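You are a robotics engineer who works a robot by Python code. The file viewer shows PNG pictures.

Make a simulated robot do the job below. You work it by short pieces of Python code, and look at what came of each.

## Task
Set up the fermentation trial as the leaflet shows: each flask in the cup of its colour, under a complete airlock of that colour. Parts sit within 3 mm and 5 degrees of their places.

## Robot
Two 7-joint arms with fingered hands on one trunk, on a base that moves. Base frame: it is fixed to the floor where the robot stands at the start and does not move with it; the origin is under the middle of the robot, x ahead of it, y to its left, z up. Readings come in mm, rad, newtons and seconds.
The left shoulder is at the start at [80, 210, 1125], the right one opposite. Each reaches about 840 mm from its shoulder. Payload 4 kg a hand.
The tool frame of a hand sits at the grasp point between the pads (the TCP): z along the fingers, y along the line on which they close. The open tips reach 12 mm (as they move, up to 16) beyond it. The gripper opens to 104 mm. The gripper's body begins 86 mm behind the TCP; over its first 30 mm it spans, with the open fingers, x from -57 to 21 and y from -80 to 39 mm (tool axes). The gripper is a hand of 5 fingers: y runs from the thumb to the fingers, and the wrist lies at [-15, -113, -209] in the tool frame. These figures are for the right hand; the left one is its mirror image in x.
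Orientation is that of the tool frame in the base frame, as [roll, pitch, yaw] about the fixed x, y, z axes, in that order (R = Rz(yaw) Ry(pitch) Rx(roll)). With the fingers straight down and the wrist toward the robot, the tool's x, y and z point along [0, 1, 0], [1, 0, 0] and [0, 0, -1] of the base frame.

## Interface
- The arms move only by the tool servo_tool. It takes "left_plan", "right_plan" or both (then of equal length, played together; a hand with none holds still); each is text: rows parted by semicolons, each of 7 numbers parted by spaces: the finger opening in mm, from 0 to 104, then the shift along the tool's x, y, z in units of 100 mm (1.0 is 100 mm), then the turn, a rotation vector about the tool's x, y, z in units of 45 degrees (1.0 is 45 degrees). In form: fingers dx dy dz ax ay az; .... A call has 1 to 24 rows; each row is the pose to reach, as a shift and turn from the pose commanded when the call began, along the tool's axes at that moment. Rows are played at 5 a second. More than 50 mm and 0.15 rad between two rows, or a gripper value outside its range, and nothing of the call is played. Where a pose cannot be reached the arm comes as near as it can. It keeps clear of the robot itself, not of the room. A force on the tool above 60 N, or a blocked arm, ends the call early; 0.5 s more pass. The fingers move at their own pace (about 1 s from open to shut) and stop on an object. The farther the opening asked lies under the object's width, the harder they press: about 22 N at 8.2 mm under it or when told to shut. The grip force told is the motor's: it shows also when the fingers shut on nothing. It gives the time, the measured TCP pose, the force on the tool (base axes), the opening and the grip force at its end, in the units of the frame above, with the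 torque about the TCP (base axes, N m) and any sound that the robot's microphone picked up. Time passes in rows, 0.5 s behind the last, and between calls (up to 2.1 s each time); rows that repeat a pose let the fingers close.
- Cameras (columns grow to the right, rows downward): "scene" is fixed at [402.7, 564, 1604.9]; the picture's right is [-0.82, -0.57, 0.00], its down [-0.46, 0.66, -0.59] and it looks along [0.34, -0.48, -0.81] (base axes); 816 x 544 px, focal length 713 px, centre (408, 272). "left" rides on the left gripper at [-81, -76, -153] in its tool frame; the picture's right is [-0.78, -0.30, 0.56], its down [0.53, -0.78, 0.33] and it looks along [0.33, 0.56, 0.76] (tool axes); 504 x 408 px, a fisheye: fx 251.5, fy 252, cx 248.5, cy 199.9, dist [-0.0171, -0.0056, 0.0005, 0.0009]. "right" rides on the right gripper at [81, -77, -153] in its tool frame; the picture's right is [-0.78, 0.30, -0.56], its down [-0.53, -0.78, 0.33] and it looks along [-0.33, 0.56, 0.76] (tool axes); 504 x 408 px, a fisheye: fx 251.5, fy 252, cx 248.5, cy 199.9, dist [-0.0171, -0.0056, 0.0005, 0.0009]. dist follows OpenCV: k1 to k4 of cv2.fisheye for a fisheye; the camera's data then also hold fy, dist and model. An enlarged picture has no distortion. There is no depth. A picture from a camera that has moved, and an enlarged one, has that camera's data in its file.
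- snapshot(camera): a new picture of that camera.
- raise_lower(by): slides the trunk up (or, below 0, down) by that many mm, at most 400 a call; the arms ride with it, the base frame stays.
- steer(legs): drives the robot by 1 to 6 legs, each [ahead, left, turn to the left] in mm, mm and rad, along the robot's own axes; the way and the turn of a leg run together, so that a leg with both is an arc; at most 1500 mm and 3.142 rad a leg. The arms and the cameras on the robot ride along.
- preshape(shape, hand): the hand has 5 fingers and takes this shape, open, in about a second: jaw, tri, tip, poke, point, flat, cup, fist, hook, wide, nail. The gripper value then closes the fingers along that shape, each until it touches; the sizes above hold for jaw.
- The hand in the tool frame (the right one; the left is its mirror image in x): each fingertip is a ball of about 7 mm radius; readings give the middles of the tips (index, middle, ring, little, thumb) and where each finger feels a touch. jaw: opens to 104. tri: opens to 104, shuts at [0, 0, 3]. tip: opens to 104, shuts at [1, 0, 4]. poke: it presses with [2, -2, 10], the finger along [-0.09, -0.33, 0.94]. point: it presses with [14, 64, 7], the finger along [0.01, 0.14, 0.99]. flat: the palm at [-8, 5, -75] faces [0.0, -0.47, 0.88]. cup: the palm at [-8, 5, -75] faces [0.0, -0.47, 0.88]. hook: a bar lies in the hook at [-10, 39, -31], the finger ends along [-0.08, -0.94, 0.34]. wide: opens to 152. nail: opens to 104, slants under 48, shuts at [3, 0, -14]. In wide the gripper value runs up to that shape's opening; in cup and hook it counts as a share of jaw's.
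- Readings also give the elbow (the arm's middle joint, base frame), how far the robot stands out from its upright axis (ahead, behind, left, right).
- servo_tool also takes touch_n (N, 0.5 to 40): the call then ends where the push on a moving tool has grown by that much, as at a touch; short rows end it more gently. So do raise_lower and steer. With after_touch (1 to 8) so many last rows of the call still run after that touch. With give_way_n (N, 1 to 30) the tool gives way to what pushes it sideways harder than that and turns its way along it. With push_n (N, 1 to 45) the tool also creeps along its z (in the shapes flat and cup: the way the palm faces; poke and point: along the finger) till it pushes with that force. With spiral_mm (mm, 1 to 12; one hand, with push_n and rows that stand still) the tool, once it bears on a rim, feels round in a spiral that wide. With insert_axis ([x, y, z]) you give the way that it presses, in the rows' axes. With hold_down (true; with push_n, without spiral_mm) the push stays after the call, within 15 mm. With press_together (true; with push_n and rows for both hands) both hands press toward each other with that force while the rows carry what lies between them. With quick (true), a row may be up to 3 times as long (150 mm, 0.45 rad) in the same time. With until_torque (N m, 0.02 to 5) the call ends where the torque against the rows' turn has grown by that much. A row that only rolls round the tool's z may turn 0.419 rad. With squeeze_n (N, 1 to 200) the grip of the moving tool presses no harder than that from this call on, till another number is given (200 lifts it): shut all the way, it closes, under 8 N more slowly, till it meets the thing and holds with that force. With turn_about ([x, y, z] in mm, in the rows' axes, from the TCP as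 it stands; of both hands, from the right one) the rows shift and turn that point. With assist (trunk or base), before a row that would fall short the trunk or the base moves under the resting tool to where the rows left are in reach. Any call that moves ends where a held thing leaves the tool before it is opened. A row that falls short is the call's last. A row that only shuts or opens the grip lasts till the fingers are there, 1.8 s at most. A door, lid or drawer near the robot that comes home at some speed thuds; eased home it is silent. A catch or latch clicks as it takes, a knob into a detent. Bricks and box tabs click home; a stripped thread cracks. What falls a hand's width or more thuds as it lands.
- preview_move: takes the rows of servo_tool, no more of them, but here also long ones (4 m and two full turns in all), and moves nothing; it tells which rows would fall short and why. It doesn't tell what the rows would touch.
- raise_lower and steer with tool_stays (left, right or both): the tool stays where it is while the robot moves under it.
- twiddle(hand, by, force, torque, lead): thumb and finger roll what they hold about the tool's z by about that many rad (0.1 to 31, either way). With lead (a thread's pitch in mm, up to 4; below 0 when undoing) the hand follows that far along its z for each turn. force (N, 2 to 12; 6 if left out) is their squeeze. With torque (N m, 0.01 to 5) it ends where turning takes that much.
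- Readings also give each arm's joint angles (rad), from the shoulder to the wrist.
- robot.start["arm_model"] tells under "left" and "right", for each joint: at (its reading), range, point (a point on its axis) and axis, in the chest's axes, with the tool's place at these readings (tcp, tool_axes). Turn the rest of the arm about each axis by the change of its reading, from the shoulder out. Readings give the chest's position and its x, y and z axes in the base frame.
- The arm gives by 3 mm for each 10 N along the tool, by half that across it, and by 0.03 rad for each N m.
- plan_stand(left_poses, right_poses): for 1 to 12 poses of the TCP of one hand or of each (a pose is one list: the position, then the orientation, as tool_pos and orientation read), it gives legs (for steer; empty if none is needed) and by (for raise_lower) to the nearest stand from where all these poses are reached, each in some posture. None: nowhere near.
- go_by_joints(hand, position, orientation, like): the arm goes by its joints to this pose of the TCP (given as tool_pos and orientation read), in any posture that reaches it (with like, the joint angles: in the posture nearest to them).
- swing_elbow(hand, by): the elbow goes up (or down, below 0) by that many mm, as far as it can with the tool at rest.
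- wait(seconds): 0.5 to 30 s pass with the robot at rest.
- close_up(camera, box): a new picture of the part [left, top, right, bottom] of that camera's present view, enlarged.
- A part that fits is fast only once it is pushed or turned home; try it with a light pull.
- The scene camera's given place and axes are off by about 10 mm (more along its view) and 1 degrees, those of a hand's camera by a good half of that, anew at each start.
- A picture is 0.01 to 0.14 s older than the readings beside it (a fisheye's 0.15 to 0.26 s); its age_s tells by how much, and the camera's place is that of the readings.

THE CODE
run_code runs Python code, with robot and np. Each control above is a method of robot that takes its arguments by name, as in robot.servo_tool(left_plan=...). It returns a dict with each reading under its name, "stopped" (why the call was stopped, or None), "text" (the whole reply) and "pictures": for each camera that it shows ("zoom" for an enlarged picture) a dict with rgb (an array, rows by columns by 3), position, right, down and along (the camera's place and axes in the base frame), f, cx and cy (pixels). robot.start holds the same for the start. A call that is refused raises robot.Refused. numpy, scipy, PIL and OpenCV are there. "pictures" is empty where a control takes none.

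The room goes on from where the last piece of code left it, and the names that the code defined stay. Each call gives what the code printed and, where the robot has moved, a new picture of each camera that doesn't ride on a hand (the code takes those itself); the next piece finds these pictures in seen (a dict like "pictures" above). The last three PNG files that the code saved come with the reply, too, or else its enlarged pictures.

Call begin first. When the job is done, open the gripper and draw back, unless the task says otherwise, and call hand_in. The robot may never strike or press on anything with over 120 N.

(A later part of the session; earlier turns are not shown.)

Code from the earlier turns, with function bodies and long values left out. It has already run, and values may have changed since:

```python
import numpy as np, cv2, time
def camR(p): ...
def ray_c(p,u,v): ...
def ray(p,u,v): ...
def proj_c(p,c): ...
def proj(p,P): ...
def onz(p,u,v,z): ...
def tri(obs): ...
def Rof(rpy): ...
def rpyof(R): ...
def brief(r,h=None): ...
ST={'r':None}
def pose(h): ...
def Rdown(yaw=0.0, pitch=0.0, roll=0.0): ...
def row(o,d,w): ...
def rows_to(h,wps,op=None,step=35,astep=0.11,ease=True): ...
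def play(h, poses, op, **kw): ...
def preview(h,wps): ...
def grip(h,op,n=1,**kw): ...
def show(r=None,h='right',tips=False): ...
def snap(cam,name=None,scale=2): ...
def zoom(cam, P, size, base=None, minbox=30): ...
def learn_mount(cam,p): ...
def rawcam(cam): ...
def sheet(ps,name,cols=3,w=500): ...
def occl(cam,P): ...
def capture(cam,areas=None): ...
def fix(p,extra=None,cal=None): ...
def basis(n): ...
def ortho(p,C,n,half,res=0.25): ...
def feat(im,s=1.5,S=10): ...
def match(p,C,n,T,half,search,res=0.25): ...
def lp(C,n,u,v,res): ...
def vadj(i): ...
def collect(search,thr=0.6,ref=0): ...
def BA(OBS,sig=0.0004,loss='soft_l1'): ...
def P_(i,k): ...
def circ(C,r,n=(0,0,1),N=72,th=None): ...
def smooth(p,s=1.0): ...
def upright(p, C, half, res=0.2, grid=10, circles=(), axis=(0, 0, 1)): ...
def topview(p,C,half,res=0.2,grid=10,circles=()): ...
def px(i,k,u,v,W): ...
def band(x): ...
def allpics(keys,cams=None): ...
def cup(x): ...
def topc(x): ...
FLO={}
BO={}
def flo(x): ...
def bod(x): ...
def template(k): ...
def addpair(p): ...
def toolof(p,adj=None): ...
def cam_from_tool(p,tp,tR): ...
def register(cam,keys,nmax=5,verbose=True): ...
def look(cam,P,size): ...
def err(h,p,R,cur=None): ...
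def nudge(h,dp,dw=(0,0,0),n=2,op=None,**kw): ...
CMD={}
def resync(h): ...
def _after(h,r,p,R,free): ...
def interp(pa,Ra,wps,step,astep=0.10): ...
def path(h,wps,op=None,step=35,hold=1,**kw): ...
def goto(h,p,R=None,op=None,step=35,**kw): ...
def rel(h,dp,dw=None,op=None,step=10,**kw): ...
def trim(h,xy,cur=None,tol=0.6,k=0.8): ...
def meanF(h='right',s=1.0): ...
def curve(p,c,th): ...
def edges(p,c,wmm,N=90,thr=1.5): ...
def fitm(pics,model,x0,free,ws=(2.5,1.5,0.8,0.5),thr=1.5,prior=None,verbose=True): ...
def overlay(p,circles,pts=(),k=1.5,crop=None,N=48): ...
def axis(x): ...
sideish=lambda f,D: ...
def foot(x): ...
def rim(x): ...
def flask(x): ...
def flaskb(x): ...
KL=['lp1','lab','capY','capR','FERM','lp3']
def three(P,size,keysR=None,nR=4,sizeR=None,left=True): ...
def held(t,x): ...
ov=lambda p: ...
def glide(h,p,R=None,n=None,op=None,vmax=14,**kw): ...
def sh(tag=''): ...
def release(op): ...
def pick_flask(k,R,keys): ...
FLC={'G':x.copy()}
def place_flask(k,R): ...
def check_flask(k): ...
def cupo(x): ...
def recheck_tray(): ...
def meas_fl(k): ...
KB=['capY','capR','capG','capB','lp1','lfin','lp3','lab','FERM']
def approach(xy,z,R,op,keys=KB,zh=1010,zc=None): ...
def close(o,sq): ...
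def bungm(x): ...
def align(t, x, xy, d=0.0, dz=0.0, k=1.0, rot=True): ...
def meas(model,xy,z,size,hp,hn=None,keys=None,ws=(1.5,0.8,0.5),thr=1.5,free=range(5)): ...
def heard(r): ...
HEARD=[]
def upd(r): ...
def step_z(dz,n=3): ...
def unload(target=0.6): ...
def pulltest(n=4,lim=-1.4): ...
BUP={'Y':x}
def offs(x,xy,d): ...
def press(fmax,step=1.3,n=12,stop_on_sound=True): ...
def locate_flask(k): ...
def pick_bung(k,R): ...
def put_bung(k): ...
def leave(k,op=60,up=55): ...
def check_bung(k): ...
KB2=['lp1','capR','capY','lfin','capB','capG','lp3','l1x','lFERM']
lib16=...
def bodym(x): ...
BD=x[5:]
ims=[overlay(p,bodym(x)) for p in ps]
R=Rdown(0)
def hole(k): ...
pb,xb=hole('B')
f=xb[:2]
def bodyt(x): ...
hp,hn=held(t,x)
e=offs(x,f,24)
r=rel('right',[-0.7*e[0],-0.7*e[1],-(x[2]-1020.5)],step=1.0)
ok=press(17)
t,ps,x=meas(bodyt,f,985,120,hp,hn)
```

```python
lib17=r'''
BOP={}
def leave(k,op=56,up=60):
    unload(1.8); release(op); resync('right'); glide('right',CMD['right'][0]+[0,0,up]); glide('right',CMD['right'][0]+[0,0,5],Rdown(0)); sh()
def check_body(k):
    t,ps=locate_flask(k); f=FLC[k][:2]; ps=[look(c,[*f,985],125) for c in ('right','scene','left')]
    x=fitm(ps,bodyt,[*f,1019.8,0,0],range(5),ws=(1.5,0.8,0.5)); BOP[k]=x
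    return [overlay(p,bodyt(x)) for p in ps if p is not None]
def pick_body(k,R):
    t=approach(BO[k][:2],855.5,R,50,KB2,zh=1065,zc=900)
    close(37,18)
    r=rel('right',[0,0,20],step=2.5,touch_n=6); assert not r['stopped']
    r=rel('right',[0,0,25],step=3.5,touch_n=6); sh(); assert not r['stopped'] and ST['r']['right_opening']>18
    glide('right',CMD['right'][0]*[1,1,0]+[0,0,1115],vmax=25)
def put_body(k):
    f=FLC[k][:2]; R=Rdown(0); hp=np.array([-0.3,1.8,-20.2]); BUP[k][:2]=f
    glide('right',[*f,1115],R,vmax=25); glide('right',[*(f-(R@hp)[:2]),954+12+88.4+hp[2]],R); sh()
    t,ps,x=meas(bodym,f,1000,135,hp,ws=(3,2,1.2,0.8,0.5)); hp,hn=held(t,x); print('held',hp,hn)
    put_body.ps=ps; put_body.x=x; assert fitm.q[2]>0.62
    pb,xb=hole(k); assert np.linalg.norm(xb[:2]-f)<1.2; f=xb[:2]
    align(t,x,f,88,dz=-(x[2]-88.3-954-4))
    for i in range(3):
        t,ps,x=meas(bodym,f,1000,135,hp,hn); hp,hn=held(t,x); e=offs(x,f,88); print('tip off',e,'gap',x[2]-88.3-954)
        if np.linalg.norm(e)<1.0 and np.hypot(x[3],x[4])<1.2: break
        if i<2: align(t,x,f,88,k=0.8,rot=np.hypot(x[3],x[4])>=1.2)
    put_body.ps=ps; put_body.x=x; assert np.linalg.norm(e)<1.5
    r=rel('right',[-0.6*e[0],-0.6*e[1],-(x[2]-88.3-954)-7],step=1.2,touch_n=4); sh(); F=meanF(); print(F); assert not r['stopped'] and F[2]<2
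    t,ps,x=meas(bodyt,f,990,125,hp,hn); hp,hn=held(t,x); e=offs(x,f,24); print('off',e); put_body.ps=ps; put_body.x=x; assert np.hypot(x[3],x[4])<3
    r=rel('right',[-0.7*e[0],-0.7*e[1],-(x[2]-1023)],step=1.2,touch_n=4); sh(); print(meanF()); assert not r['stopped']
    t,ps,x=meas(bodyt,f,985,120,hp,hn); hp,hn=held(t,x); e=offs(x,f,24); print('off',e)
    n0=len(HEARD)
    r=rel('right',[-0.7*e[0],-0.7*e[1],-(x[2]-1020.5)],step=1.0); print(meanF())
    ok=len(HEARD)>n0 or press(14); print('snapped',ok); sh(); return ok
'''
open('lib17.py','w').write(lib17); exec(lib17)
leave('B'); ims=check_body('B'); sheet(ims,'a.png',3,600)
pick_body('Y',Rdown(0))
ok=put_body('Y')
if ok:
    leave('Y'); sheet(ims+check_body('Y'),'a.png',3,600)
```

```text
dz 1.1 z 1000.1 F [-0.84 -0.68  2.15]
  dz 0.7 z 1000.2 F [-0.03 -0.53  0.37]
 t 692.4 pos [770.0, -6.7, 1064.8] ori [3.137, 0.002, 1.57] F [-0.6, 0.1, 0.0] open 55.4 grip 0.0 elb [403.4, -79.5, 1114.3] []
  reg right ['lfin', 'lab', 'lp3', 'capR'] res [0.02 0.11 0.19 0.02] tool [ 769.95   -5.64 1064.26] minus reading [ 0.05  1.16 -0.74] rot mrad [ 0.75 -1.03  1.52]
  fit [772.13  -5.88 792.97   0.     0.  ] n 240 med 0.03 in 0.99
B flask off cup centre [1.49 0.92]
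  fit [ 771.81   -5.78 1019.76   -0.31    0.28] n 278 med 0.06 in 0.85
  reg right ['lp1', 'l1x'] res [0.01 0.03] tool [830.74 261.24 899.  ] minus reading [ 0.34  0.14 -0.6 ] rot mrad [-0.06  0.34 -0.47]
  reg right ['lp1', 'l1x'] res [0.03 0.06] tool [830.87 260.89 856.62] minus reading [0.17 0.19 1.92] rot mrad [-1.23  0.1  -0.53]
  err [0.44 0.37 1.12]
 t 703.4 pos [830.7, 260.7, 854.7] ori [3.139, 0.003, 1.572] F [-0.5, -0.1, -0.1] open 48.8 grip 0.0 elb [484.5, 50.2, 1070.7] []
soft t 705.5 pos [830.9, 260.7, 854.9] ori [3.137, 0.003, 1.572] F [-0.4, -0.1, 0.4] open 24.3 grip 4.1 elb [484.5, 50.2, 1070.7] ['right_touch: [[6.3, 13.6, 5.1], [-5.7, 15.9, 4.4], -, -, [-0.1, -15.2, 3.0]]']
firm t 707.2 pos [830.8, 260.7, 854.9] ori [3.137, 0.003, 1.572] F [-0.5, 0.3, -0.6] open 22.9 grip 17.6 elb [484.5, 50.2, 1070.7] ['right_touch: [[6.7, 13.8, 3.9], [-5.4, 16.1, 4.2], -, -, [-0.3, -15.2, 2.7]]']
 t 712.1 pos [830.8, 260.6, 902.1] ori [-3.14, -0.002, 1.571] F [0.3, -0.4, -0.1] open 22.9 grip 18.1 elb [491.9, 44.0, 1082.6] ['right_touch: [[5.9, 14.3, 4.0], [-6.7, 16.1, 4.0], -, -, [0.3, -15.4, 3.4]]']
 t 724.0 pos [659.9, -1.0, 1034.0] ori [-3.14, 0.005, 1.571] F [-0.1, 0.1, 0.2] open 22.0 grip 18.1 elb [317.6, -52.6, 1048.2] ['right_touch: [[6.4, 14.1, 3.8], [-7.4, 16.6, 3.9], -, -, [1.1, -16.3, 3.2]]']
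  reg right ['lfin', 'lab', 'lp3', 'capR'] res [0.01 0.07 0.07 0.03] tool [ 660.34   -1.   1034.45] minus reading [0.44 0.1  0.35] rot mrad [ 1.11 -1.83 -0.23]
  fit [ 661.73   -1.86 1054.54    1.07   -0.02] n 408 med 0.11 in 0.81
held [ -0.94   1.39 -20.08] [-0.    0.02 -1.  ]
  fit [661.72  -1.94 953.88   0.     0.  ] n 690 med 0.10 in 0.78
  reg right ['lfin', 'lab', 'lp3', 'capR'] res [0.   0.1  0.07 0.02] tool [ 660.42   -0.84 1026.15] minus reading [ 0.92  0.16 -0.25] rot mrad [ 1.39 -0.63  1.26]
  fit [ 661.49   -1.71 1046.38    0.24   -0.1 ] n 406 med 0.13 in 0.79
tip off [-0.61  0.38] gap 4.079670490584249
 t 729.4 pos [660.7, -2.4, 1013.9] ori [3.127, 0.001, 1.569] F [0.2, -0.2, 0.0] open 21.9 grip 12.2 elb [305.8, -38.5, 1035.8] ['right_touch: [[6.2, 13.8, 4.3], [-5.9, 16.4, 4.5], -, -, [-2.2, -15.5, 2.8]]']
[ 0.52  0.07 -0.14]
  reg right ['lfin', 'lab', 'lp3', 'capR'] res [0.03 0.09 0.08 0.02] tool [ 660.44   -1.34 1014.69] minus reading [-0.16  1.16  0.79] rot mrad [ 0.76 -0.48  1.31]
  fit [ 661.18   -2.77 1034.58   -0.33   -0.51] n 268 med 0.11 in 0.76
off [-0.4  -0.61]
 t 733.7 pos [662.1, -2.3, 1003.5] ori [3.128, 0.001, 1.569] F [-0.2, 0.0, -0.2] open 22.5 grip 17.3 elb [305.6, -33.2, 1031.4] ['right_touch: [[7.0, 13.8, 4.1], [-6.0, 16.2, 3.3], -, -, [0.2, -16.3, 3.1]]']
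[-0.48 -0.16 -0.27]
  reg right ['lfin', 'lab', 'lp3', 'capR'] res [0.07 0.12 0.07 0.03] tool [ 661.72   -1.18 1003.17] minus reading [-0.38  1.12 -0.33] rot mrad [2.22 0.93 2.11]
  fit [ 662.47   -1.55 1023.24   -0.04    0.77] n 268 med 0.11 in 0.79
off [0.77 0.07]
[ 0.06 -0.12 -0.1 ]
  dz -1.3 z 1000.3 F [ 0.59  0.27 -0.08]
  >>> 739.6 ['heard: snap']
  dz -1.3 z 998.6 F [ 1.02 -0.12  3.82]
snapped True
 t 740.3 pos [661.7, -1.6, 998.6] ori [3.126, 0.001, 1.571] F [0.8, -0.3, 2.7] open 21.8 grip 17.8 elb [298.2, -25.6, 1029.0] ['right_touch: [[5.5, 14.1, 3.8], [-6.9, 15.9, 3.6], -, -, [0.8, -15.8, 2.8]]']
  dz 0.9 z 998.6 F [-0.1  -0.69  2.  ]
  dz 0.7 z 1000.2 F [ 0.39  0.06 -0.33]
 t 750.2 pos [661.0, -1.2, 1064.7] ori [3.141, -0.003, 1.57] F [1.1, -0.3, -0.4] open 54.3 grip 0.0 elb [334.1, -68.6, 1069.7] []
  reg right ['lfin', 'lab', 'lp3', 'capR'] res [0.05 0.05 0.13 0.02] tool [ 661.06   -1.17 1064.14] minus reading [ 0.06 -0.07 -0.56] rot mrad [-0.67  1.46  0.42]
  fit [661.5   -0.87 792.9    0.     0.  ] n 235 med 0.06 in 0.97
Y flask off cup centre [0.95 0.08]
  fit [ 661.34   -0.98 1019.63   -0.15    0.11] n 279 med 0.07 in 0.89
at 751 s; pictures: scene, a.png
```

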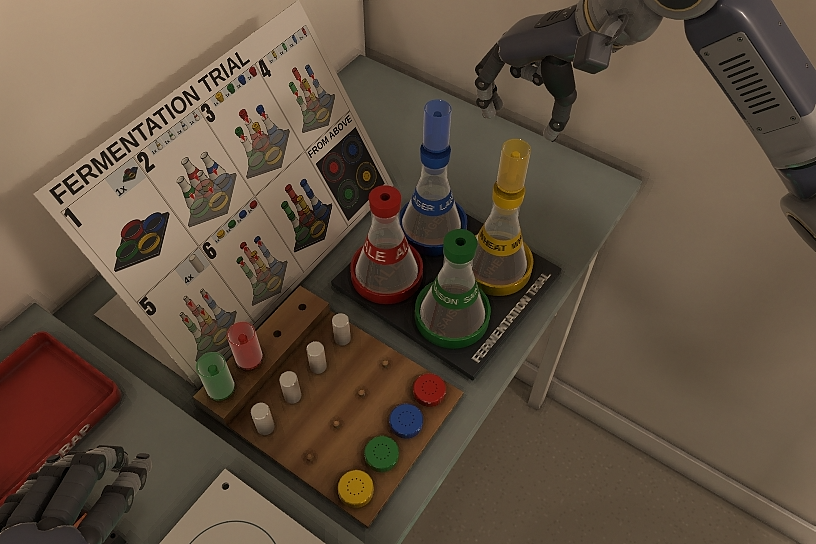

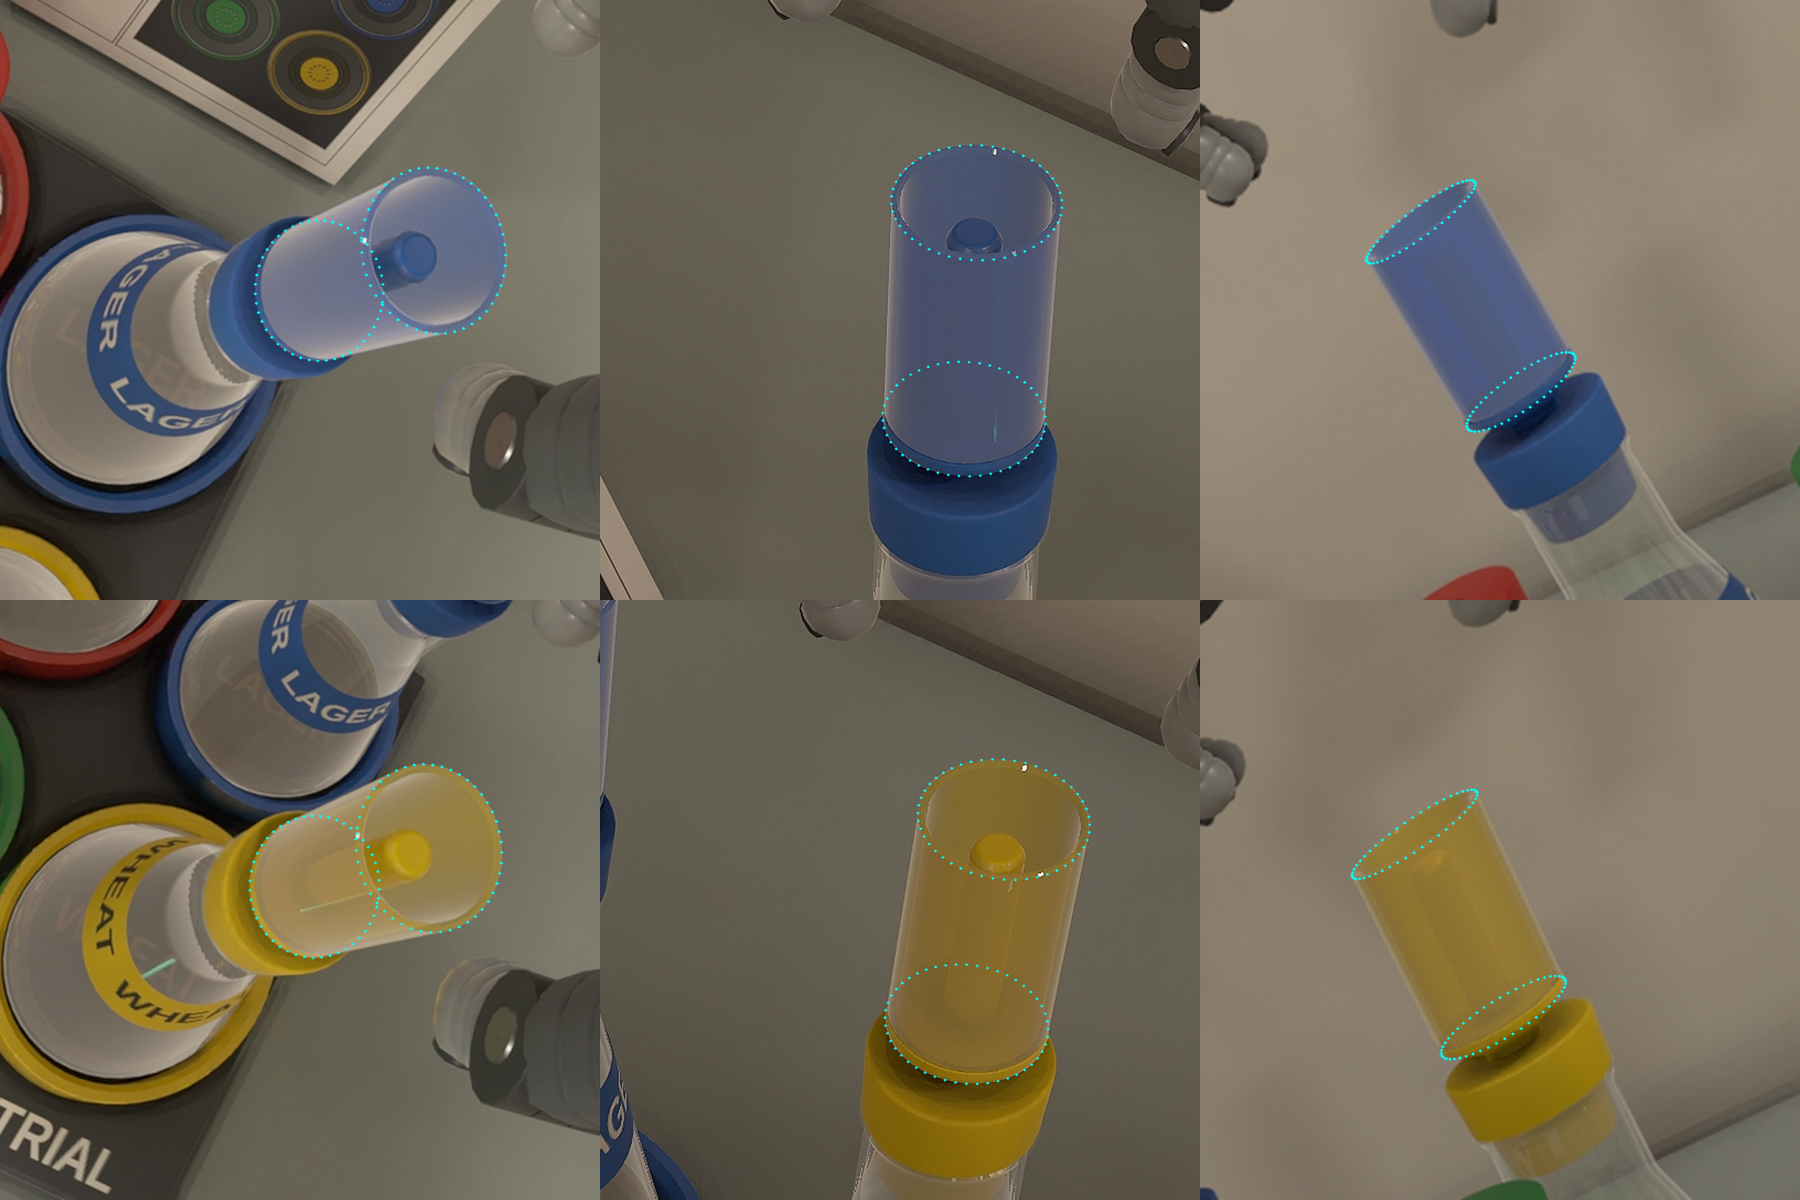

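```python
pick_body('R',Rdown(0))
ok=put_body('R')
if ok:
    leave('R'); sheet(check_body('R'),'a.png',3,600)
```

```text
reg right ['lp1', 'l1x', 'lFERM'] res [0.11 0.09 0.05] tool [831.01 310.   899.91] minus reading [-0.59  1.    0.31] rot mrad [-1.37  0.56  1.25]
  reg right ['lp1', 'l1x', 'lFERM'] res [0.12 0.08 0.04] tool [830.57 310.22 855.7 ] minus reading [-0.23  1.02  0.6 ] rot mrad [-1.49 -0.1   0.52]
  err [ 0.4  -0.31  0.2 ]
 t 762.3 pos [830.8, 309.2, 855.1] ori [-3.14, -0.003, 1.57] F [0.4, -1.1, 0.3] open 49.8 grip 0.1 elb [500.4, 83.0, 1073.2] []
soft t 764.8 pos [830.9, 309.2, 855.3] ori [3.141, -0.003, 1.57] F [-0.2, 0.8, -0.3] open 25.9 grip 3.6 elb [500.4, 83.0, 1073.2] ['right_touch: [[5.8, 15.7, 3.7], [-5.7, 16.5, 3.7], -, -, [0.0, -14.4, 3.5]]']
firm t 766.5 pos [830.8, 309.2, 855.4] ori [-3.14, -0.003, 1.57] F [-0.2, 0.5, 0.8] open 23.8 grip 18.0 elb [500.4, 83.0, 1073.2] ['right_touch: [[5.8, 14.3, 4.5], [-6.4, 16.8, 4.3], -, -, [-0.3, -15.1, 3.6]]']
 t 771.3 pos [830.1, 309.4, 901.1] ori [3.141, -0.003, 1.57] F [0.5, 0.3, 0.9] open 23.8 grip 18.3 elb [511.3, 77.2, 1082.8] ['right_touch: [[6.2, 15.7, 3.9], [-7.0, 16.4, 3.6], -, -, [-0.1, -14.6, 3.7]]']
 t 782.0 pos [773.3, 98.0, 1035.6] ori [3.138, 0.003, 1.571] F [0.1, 0.6, -0.3] open 22.5 grip 18.1 elb [430.5, -35.9, 1084.0] ['right_touch: [[5.9, 16.6, 3.9], [-6.5, 16.0, 4.1], -, -, [2.5, -15.0, 3.8]]']
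  reg right ['lfin', 'lp3', 'capR', 'capB'] res [0.05 0.08 0.01 0.02] tool [ 774.19   98.16 1034.55] minus reading [ 0.89  0.06 -1.25] rot mrad [-0.66 -0.59 -0.56]
  fit [ 776.42   99.52 1054.15    1.07    1.  ] n 406 med 0.14 in 0.73
held [  1.29   2.31 -19.6 ] [ 0.01  0.02 -1.  ]
  fit [775.86  97.61 954.12   0.     0.  ] n 685 med 0.11 in 0.75
  reg right ['lfin', 'lp3', 'capR', 'capB'] res [0.06 0.08 0.09 0.08] tool [ 773.57   96.52 1026.81] minus reading [-0.23  1.12 -1.29] rot mrad [ 1.55 -0.81 -0.05]
  fit [ 775.97   96.21 1046.29    0.9    -0.74] n 413 med 0.08 in 0.86
tip off [-1.27 -0.27] gap 3.991394288394531
  reg right ['lfin', 'lp3', 'capR', 'capB'] res [0.08 0.08 0.08 0.03] tool [ 774.88   96.14 1026.35] minus reading [ 0.88 -0.16  0.45] rot mrad [ 0.98 -1.12 -0.24]
  fit [ 776.76   96.68 1045.99    0.59   -0.83] n 411 med 0.10 in 0.83
tip off [-0.    0.34] gap 3.689323025647809
 t 788.4 pos [773.5, 95.1, 1014.7] ori [3.124, -0.007, 1.571] F [0.0, -0.6, -0.4] open 21.8 grip 17.6 elb [419.8, -33.9, 1075.7] ['right_touch: [[6.0, 15.6, 4.1], [-6.6, 15.3, 3.9], -, -, [1.5, -15.6, 2.4]]']
[-0.16 -0.2  -0.18]
  reg right ['lfin', 'lp3', 'capR', 'capB'] res [0.08 0.04 0.11 0.1 ] tool [ 775.29   95.69 1015.65] minus reading [1.69 0.29 0.75] rot mrad [ 1.46 -0.57  0.14]
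  fit [ 777.21   96.13 1035.11    0.58   -0.87] n 276 med 0.08 in 0.83
off [ 1.11 -1.12]
 t 792.9 pos [773.6, 96.0, 1003.9] ori [3.124, -0.007, 1.571] F [1.1, -0.2, -0.3] open 22.3 grip 18.3 elb [413.9, -30.8, 1067.9] ['right_touch: [[6.1, 17.1, 3.6], [-6.4, 16.5, 4.0], -, -, [0.6, -14.7, 3.7]]']
[0.19 0.26 0.13]
  reg right ['lfin', 'lp3', 'capR', 'capB'] res [0.12 0.06 0.09 0.08] tool [ 774.22   97.08 1004.04] minus reading [0.52 1.18 0.04] rot mrad [ 0.77 -1.44 -0.11]
  fit [ 775.9    97.67 1023.66    0.18    0.06] n 274 med 0.08 in 0.84
off [-0.04  0.03]
[ 0.57 -0.05 -0.55]
  dz -1.3 z 999.7 F [ 0.55 -0.03  1.09]
  >>> 799.2 ['heard: snap']
  dz -1.3 z 999.8 F [0.2  0.49 3.63]
snapped True
 t 799.9 pos [773.0, 96.3, 999.8] ori [3.122, -0.007, 1.571] F [-0.1, 0.3, 3.3] open 22.3 grip 18.0 elb [413.7, -31.2, 1062.9] ['right_touch: [[5.8, 14.9, 3.7], [-5.2, 15.5, 3.4], -, -, [0.0, -14.9, 2.8]]']
  dz 1.2 z 999.9 F [ 0.17 -0.34  2.23]
  dz 0.7 z 999.9 F [-0.19  0.09  1.96]
  dz 0.7 z 1000.2 F [-0.25 -0.07 -0.79]
 t 810.9 pos [774.1, 96.7, 1066.4] ori [-3.14, -0.005, 1.571] F [0.4, -0.3, 0.1] open 55.1 grip 0.0 elb [444.0, -47.0, 1107.3] []
  reg right ['lfin', 'lab', 'lp3', 'capR'] res [0.04 0.08 0.11 0.05] tool [ 773.46   96.37 1065.99] minus reading [0.46 0.57 0.19] rot mrad [ 0.51 -1.03 -0.49]
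  fit [775.44  97.61 793.19   0.     0.  ] n 244 med 0.04 in 1.00
R flask off cup centre [-0.63  0.29]
  fit [ 775.29   97.41 1019.82   -0.11   -0.05] n 279 med 0.09 in 0.82
at 811 s; pictures: scene, a.png
```

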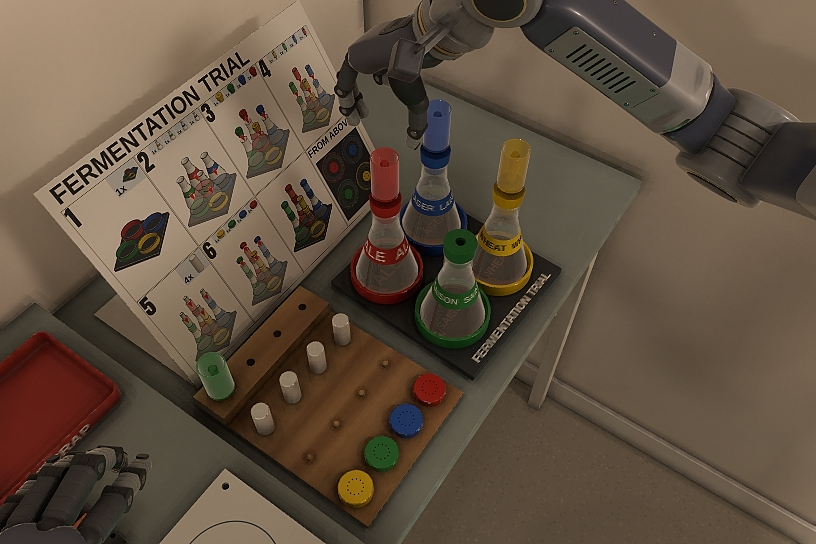

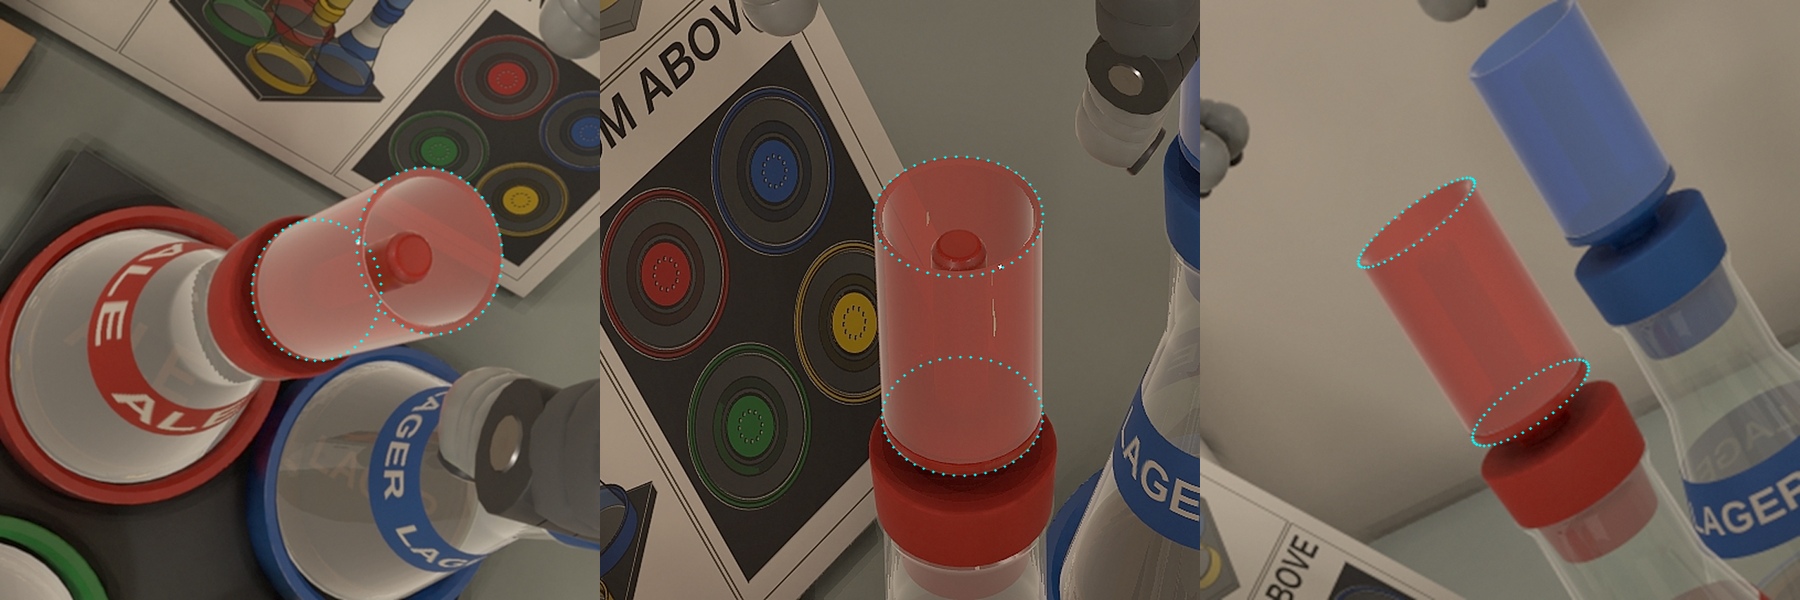

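```python
pick_body('G',Rdown(0))
ok=put_body('G')
if ok:
    leave('G'); sheet(check_body('G'),'a.png',3,600)
```

```text
reg right ['l1x', 'lFERM'] res [0.02 0.06] tool [830.75 361.14 900.33] minus reading [0.15 0.64 0.53] rot mrad [ 0.21 -0.44  0.88]
  reg right ['lp1', 'l1x', 'lFERM'] res [0.12 0.03 0.09] tool [829.68 361.21 855.23] minus reading [-0.02  1.61  0.43] rot mrad [-1.05 -0.59  0.48]
  err [-0.24  0.62 -0.27]
 t 822.5 pos [829.7, 359.6, 854.8] ori [3.137, 0.0, 1.57] F [0.3, -0.3, 0.3] open 49.8 grip 0.1 elb [516.2, 118.0, 1083.5] []
soft t 824.6 pos [829.9, 359.4, 855.0] ori [3.137, 0.0, 1.57] F [-0.4, 0.1, -0.6] open 26.1 grip 2.5 elb [516.2, 118.0, 1083.5] ['right_touch: [[5.7, 14.4, 4.4], [-6.0, 16.2, 3.7], -, -, [-0.6, -15.0, 2.3]]']
firm t 826.3 pos [829.8, 359.4, 854.9] ori [3.137, 0.0, 1.57] F [0.0, 0.1, -0.6] open 24.4 grip 18.1 elb [516.2, 118.0, 1083.5] ['right_touch: [[6.7, 15.7, 3.0], [-6.1, 16.7, 4.0], -, -, [-0.6, -13.9, 3.6]]']
 t 831.1 pos [829.6, 360.2, 898.9] ori [3.137, 0.0, 1.57] F [0.2, 0.2, 0.7] open 23.5 grip 18.6 elb [520.3, 113.0, 1093.6] ['right_touch: [[6.4, 15.6, 3.6], [-6.6, 16.9, 4.1], -, -, [-0.1, -15.2, 2.9]]']
 t 843.0 pos [663.6, 105.3, 1033.6] ori [-3.141, 0.001, 1.569] F [0.2, -0.5, -0.6] open 24.1 grip 18.3 elb [355.4, -55.6, 1062.8] ['right_touch: [[6.3, 15.3, 3.2], [-6.1, 17.1, 4.1], -, -, [-0.2, -14.4, 3.0]]']
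  reg right ['lfin', 'lp3', 'capR', 'capB'] res [0.08 0.06 0.01 0.01] tool [ 662.94  104.35 1033.94] minus reading [-0.66 -0.95  0.24] rot mrad [-0.02 -0.51  2.64]
  fit [ 664.55  104.09 1054.48    0.71    0.27] n 404 med 0.12 in 0.78
held [ -0.28   1.61 -20.54] [ 0.    0.01 -1.  ]
  fit [665.27 103.18 953.86   0.     0.  ] n 643 med 0.11 in 0.76
  reg right ['lfin', 'lp3', 'capR', 'capB'] res [0.08 0.07 0.02 0.05] tool [ 663.75  104.18 1025.22] minus reading [0.15 0.18 0.32] rot mrad [-1.01  0.09  0.65]
  fit [ 664.87  104.07 1045.96   -0.33   -0.24] n 404 med 0.09 in 0.80
tip off [0.1  1.26] gap 3.658150616071225
  reg right ['lfin', 'lp3', 'capR', 'capB'] res [0.08 0.07 0.07 0.09] tool [ 664.15  103.68 1025.61] minus reading [-0.65  0.18  0.11] rot mrad [-0.96  0.37  0.53]
  fit [ 665.22  103.47 1046.3    -0.34   -0.26] n 403 med 0.10 in 0.76
tip off [0.47 0.69] gap 4.001345000907804
 t 849.6 pos [663.0, 102.3, 1013.9] ori [3.129, -0.01, 1.571] F [-0.9, 0.2, -0.2] open 23.8 grip 18.0 elb [339.4, -48.4, 1050.4] ['right_touch: [[5.8, 14.7, 2.1], [-6.0, 16.6, 3.1], -, -, [-0.2, -15.1, 2.5]]']
[-0.01 -0.02  0.09]
  reg right ['lfin', 'lp3', 'capR', 'capB'] res [0.08 0.07 0.01 0.01] tool [ 663.4   102.33 1014.4 ] minus reading [0.4  0.03 0.4 ] rot mrad [-0.99 -0.81  0.55]
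  fit [ 664.58  101.74 1035.5    -0.27   -0.78] n 273 med 0.10 in 0.81
off [-0.58 -1.12]
 t 854.1 pos [663.5, 102.9, 1003.5] ori [3.127, -0.009, 1.57] F [0.2, 0.3, 0.3] open 23.5 grip 17.8 elb [327.4, -41.7, 1042.4] ['right_touch: [[6.4, 15.3, 2.5], [-6.2, 16.3, 3.5], -, -, [-0.2, -15.5, 3.3]]']
[ 0.3  -0.14 -0.22]
  reg right ['lfin', 'lp3', 'capR', 'capB'] res [0.06 0.11 0.06 0.07] tool [ 663.27  103.21 1001.86] minus reading [-0.23  0.21 -1.64] rot mrad [-0.01  1.01  1.77]
  fit [ 664.51  102.92 1022.78   -0.22   -0.34] n 272 med 0.07 in 0.82
off [-0.67 -0.12]
[ 0.12 -0.1  -0.3 ]
  dz -1.3 z 999.8 F [-0.28 -0.29  0.29]
  >>> 860.1 ['heard: snap']
  dz -1.3 z 999.8 F [-1.2  -0.46  3.69]
snapped True
 t 860.8 pos [665.2, 102.8, 999.8] ori [3.128, -0.007, 1.571] F [-0.8, 0.0, 3.4] open 23.5 grip 18.0 elb [330.1, -43.0, 1038.8] ['right_touch: [[6.2, 15.2, 3.1], [-5.5, 15.5, 3.9], -, -, [0.4, -15.1, 2.3]]']
  dz 1.1 z 999.9 F [-0.61 -0.43  1.22]
 t 868.8 pos [663.6, 103.3, 1062.2] ori [-3.138, 0.0, 1.57] F [0.5, -0.7, -0.3] open 54.7 grip 0.0 elb [375.5, -68.6, 1080.5] []
  reg right ['lfin', 'lp3', 'capR', 'capB'] res [0.09 0.09 0.07 0.1 ] tool [ 664.    103.7  1062.92] minus reading [0.4  0.3  0.62] rot mrad [-0.54 -0.73  1.56]
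  fit [665.47 104.06 792.9    0.     0.  ] n 240 med 0.05 in 1.00
G flask off cup centre [-0.52  0.93]
  fit [ 665.41  103.68 1019.72    0.05   -0.15] n 279 med 0.09 in 0.74
at 869 s; pictures: scene, a.png
```

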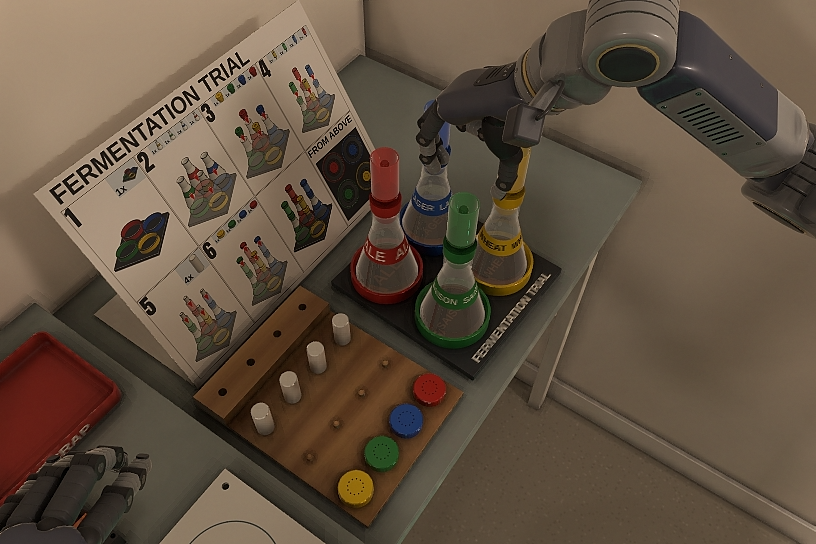

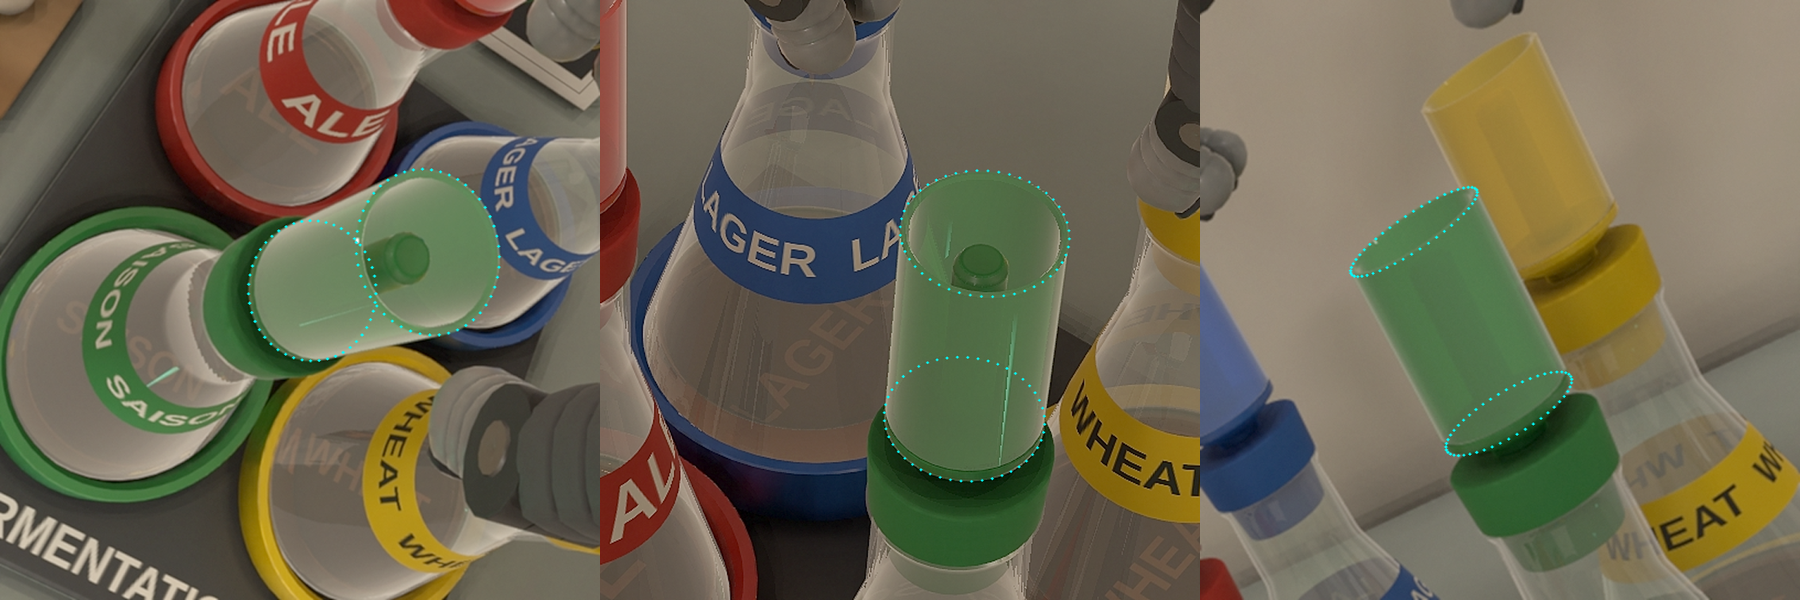

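```python
lib18=r'''
def clearance():
    tp,tR=pose('right'); w=tp+tR@np.array([-15,-113,-209.]); e=np.array(ST['r']['right_elbow']); best=1e9
    S=e+(w-e)*np.linspace(0,1,30)[:,None]
    for k in 'GYRB':
        c=FLC[k][:2]; d=np.hypot(S[:,0]-c[0],S[:,1]-c[1])-20; dz=np.maximum(S[:,2]-1026,0)
        best=min(best,np.hypot(np.maximum(d,0),dz).min()-52)
    return best
def approach(xy,z,R,op,keys=KB,zh=1075,zc=None):
    p=CMD['right'][0]
    if p[2]<zh-5: glide('right',[p[0],p[1],zh],vmax=25)
    glide('right',[*xy,zh],R,op=op,vmax=30)
    zc=zc or z+32
    for zz in (930,880,zc):
        if zz<zc: continue
        glide('right',[*xy,zz],R,vmax=22); c=clearance(); print('  z',zz,'forearm clearance %.0f'%c,ST['r']['right_elbow']); assert c>22
    t=register('right',keys,3); e=trim('right',xy,t,tol=0.8)
    r=rel('right',[0,0,z-t[0][2]],step=5,touch_n=6); assert not r['stopped']
    for i in range(4):
        t=register('right',keys,3); e=np.r_[xy,z]-t[0]; print('  err',-e)
        if np.linalg.norm(e[:2])<0.7 and abs(e[2])<0.8: break
        if i<3: rel('right',e*0.75)
    print('  forearm clearance %.0f'%clearance()); sh(); return t
def floatm(x):
    n=axis(x); o=np.array(x[:3])
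    return [(o,10.47,n,lambda f,D:f<0.1),(o-43.7*n,10.36,n,lambda f,D:f>0.0)]
'''
open('lib18.py','w').write(lib18); exec(lib18)
KB3=['capY','capG','capB','capR','lp1','l1x','lFERM','lfin','lp3']
t=approach(FLO[0][:2],832.2,Rdown(0),38,KB3,zc=862)
P=[*FLO[0][:2],825]
register('left',KL,4,verbose=False)
sheet([look('right',P,90),look('scene',P,120),look('left',P,110)],'a.png',3,600)
```

```text
z 930 forearm clearance 77 [516.8, 78.4, 1093.3]
  z 880 forearm clearance 69 [505.4, 79.8, 1075.8]
  z 862 forearm clearance 71 [497.8, 85.6, 1070.9]
  reg right ['capY', 'lp1', 'l1x'] res [0.06 0.06 0.06] tool [765.87 361.4  862.22] minus reading [-0.63  1.2   0.52] rot mrad [ 0.13 -0.26  1.36]
  reg right ['lp1', 'l1x', 'lFERM'] res [0.22 0.03 0.06] tool [764.58 360.39 831.97] minus reading [0.58 0.29 0.47] rot mrad [ 0.06 -0.35  0.72]
  err [-0.19  0.09 -0.23]
  forearm clearance 71
 t 884.4 pos [764.0, 360.1, 831.5] ori [3.14, 0.001, 1.572] F [0.3, 0.5, 0.2] open 35.7 grip 0.0 elb [490.7, 88.2, 1060.4] []
at 884 s; pictures: scene, a.png
```

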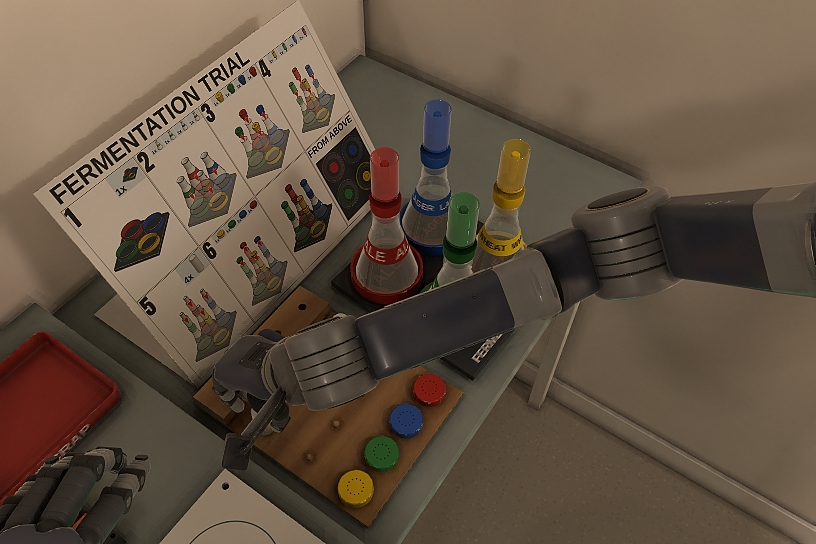

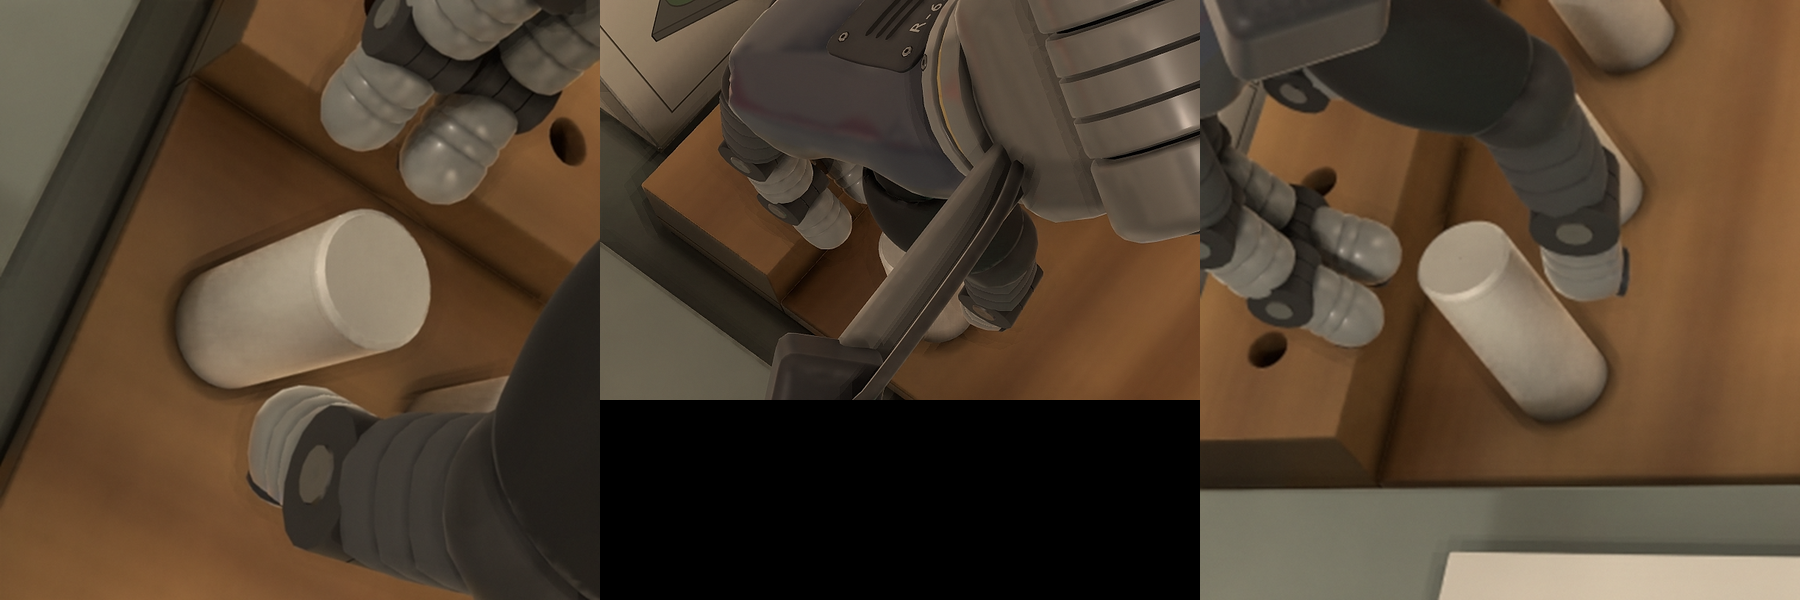

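```python
rel('right',[-1.4,0,0]); register('right',KB3,3)
close(25,9)
r=rel('right',[0,0,18],step=2.5,touch_n=5); sh(); print(meanF()); assert not r['stopped']
r=rel('right',[0,0,30],step=4,touch_n=5); sh(); assert not r['stopped']
glide('right',CMD['right'][0]*[1,1,0]+[0,0,1095],vmax=25)
glide('right',[740,200,1100],vmax=25); meanF(); sh()
t,ps=three(pose('right')[0]-[0,0,20],80,['lp1','lp3','lfin','capY','capR'])
x=fitm(ps,floatm,[t[0][0]+1.8,t[0][1],t[0][2]+1.5,0,0],range(5),ws=(2.5,1.5,0.8,0.5)); hp,hn=held(t,x); print(hp,hn)
sheet([overlay(p,floatm(x)) for p in ps],'a.png',3,600)
```

```text
reg right ['lp1', 'l1x', 'lFERM'] res [0.04 0.06 0.07] tool [763.91 360.15 831.65] minus reading [ 1.21  1.25 -1.55] rot mrad [0.4  1.26 1.71]
soft t 886.9 pos [762.7, 358.8, 833.2] ori [3.14, 0.001, 1.57] F [0.4, 0.4, 0.1] open 17.0 grip 2.7 elb [490.7, 88.2, 1060.4] ['right_touch: [[5.7, 6.7, 3.1], [-6.8, 9.2, 2.5], -, -, [-1.7, -9.7, 1.7]]']
firm t 888.6 pos [762.7, 358.8, 833.2] ori [3.14, 0.001, 1.57] F [-0.4, 0.0, 0.5] open 14.6 grip 6.4 elb [490.7, 88.2, 1060.4] ['right_touch: [[5.6, 7.1, 2.6], [-6.8, 8.9, 3.1], -, -, [-1.2, -10.1, 2.3]]']
 t 891.0 pos [763.0, 359.4, 849.5] ori [3.14, 0.001, 1.57] F [0.3, -0.4, -0.1] open 13.3 grip 6.9 elb [494.1, 83.4, 1065.4] ['right_touch: [[5.9, 7.9, 3.7], [-7.1, 8.8, 2.9], -, -, [-0.6, -10.5, 2.0]]']
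[ 0.15  0.08 -0.01]
 t 894.4 pos [763.4, 359.4, 880.3] ori [3.14, 0.001, 1.57] F [0.3, -0.6, 0.6] open 13.9 grip 7.0 elb [500.1, 80.0, 1074.4] ['right_touch: [[5.8, 6.4, 3.5], [-7.9, 8.4, 3.2], -, -, [-1.0, -10.1, 2.7]]']
 t 902.2 pos [739.9, 199.6, 1101.0] ori [3.14, 0.001, 1.57] F [0.4, -1.0, -0.3] open 13.8 grip 6.9 elb [494.8, -21.0, 1133.2] ['right_touch: [[6.7, 7.1, 4.2], [-8.3, 9.4, 3.4], -, -, [-0.3, -9.6, 1.8]]']
  reg right ['lp1', 'capY', 'capR'] res [0.02 0.05 0.08] tool [ 739.56  200.3  1100.11] minus reading [-0.34  0.7  -0.89] rot mrad [0.69 0.3  1.16]
  fit [ 741.2   198.43 1102.34    3.63    0.23] n 262 med 0.07 in 0.87
[-1.88  1.64 -2.23] [ 0.    0.06 -1.  ]
at 902 s; pictures: scene, a.png
```

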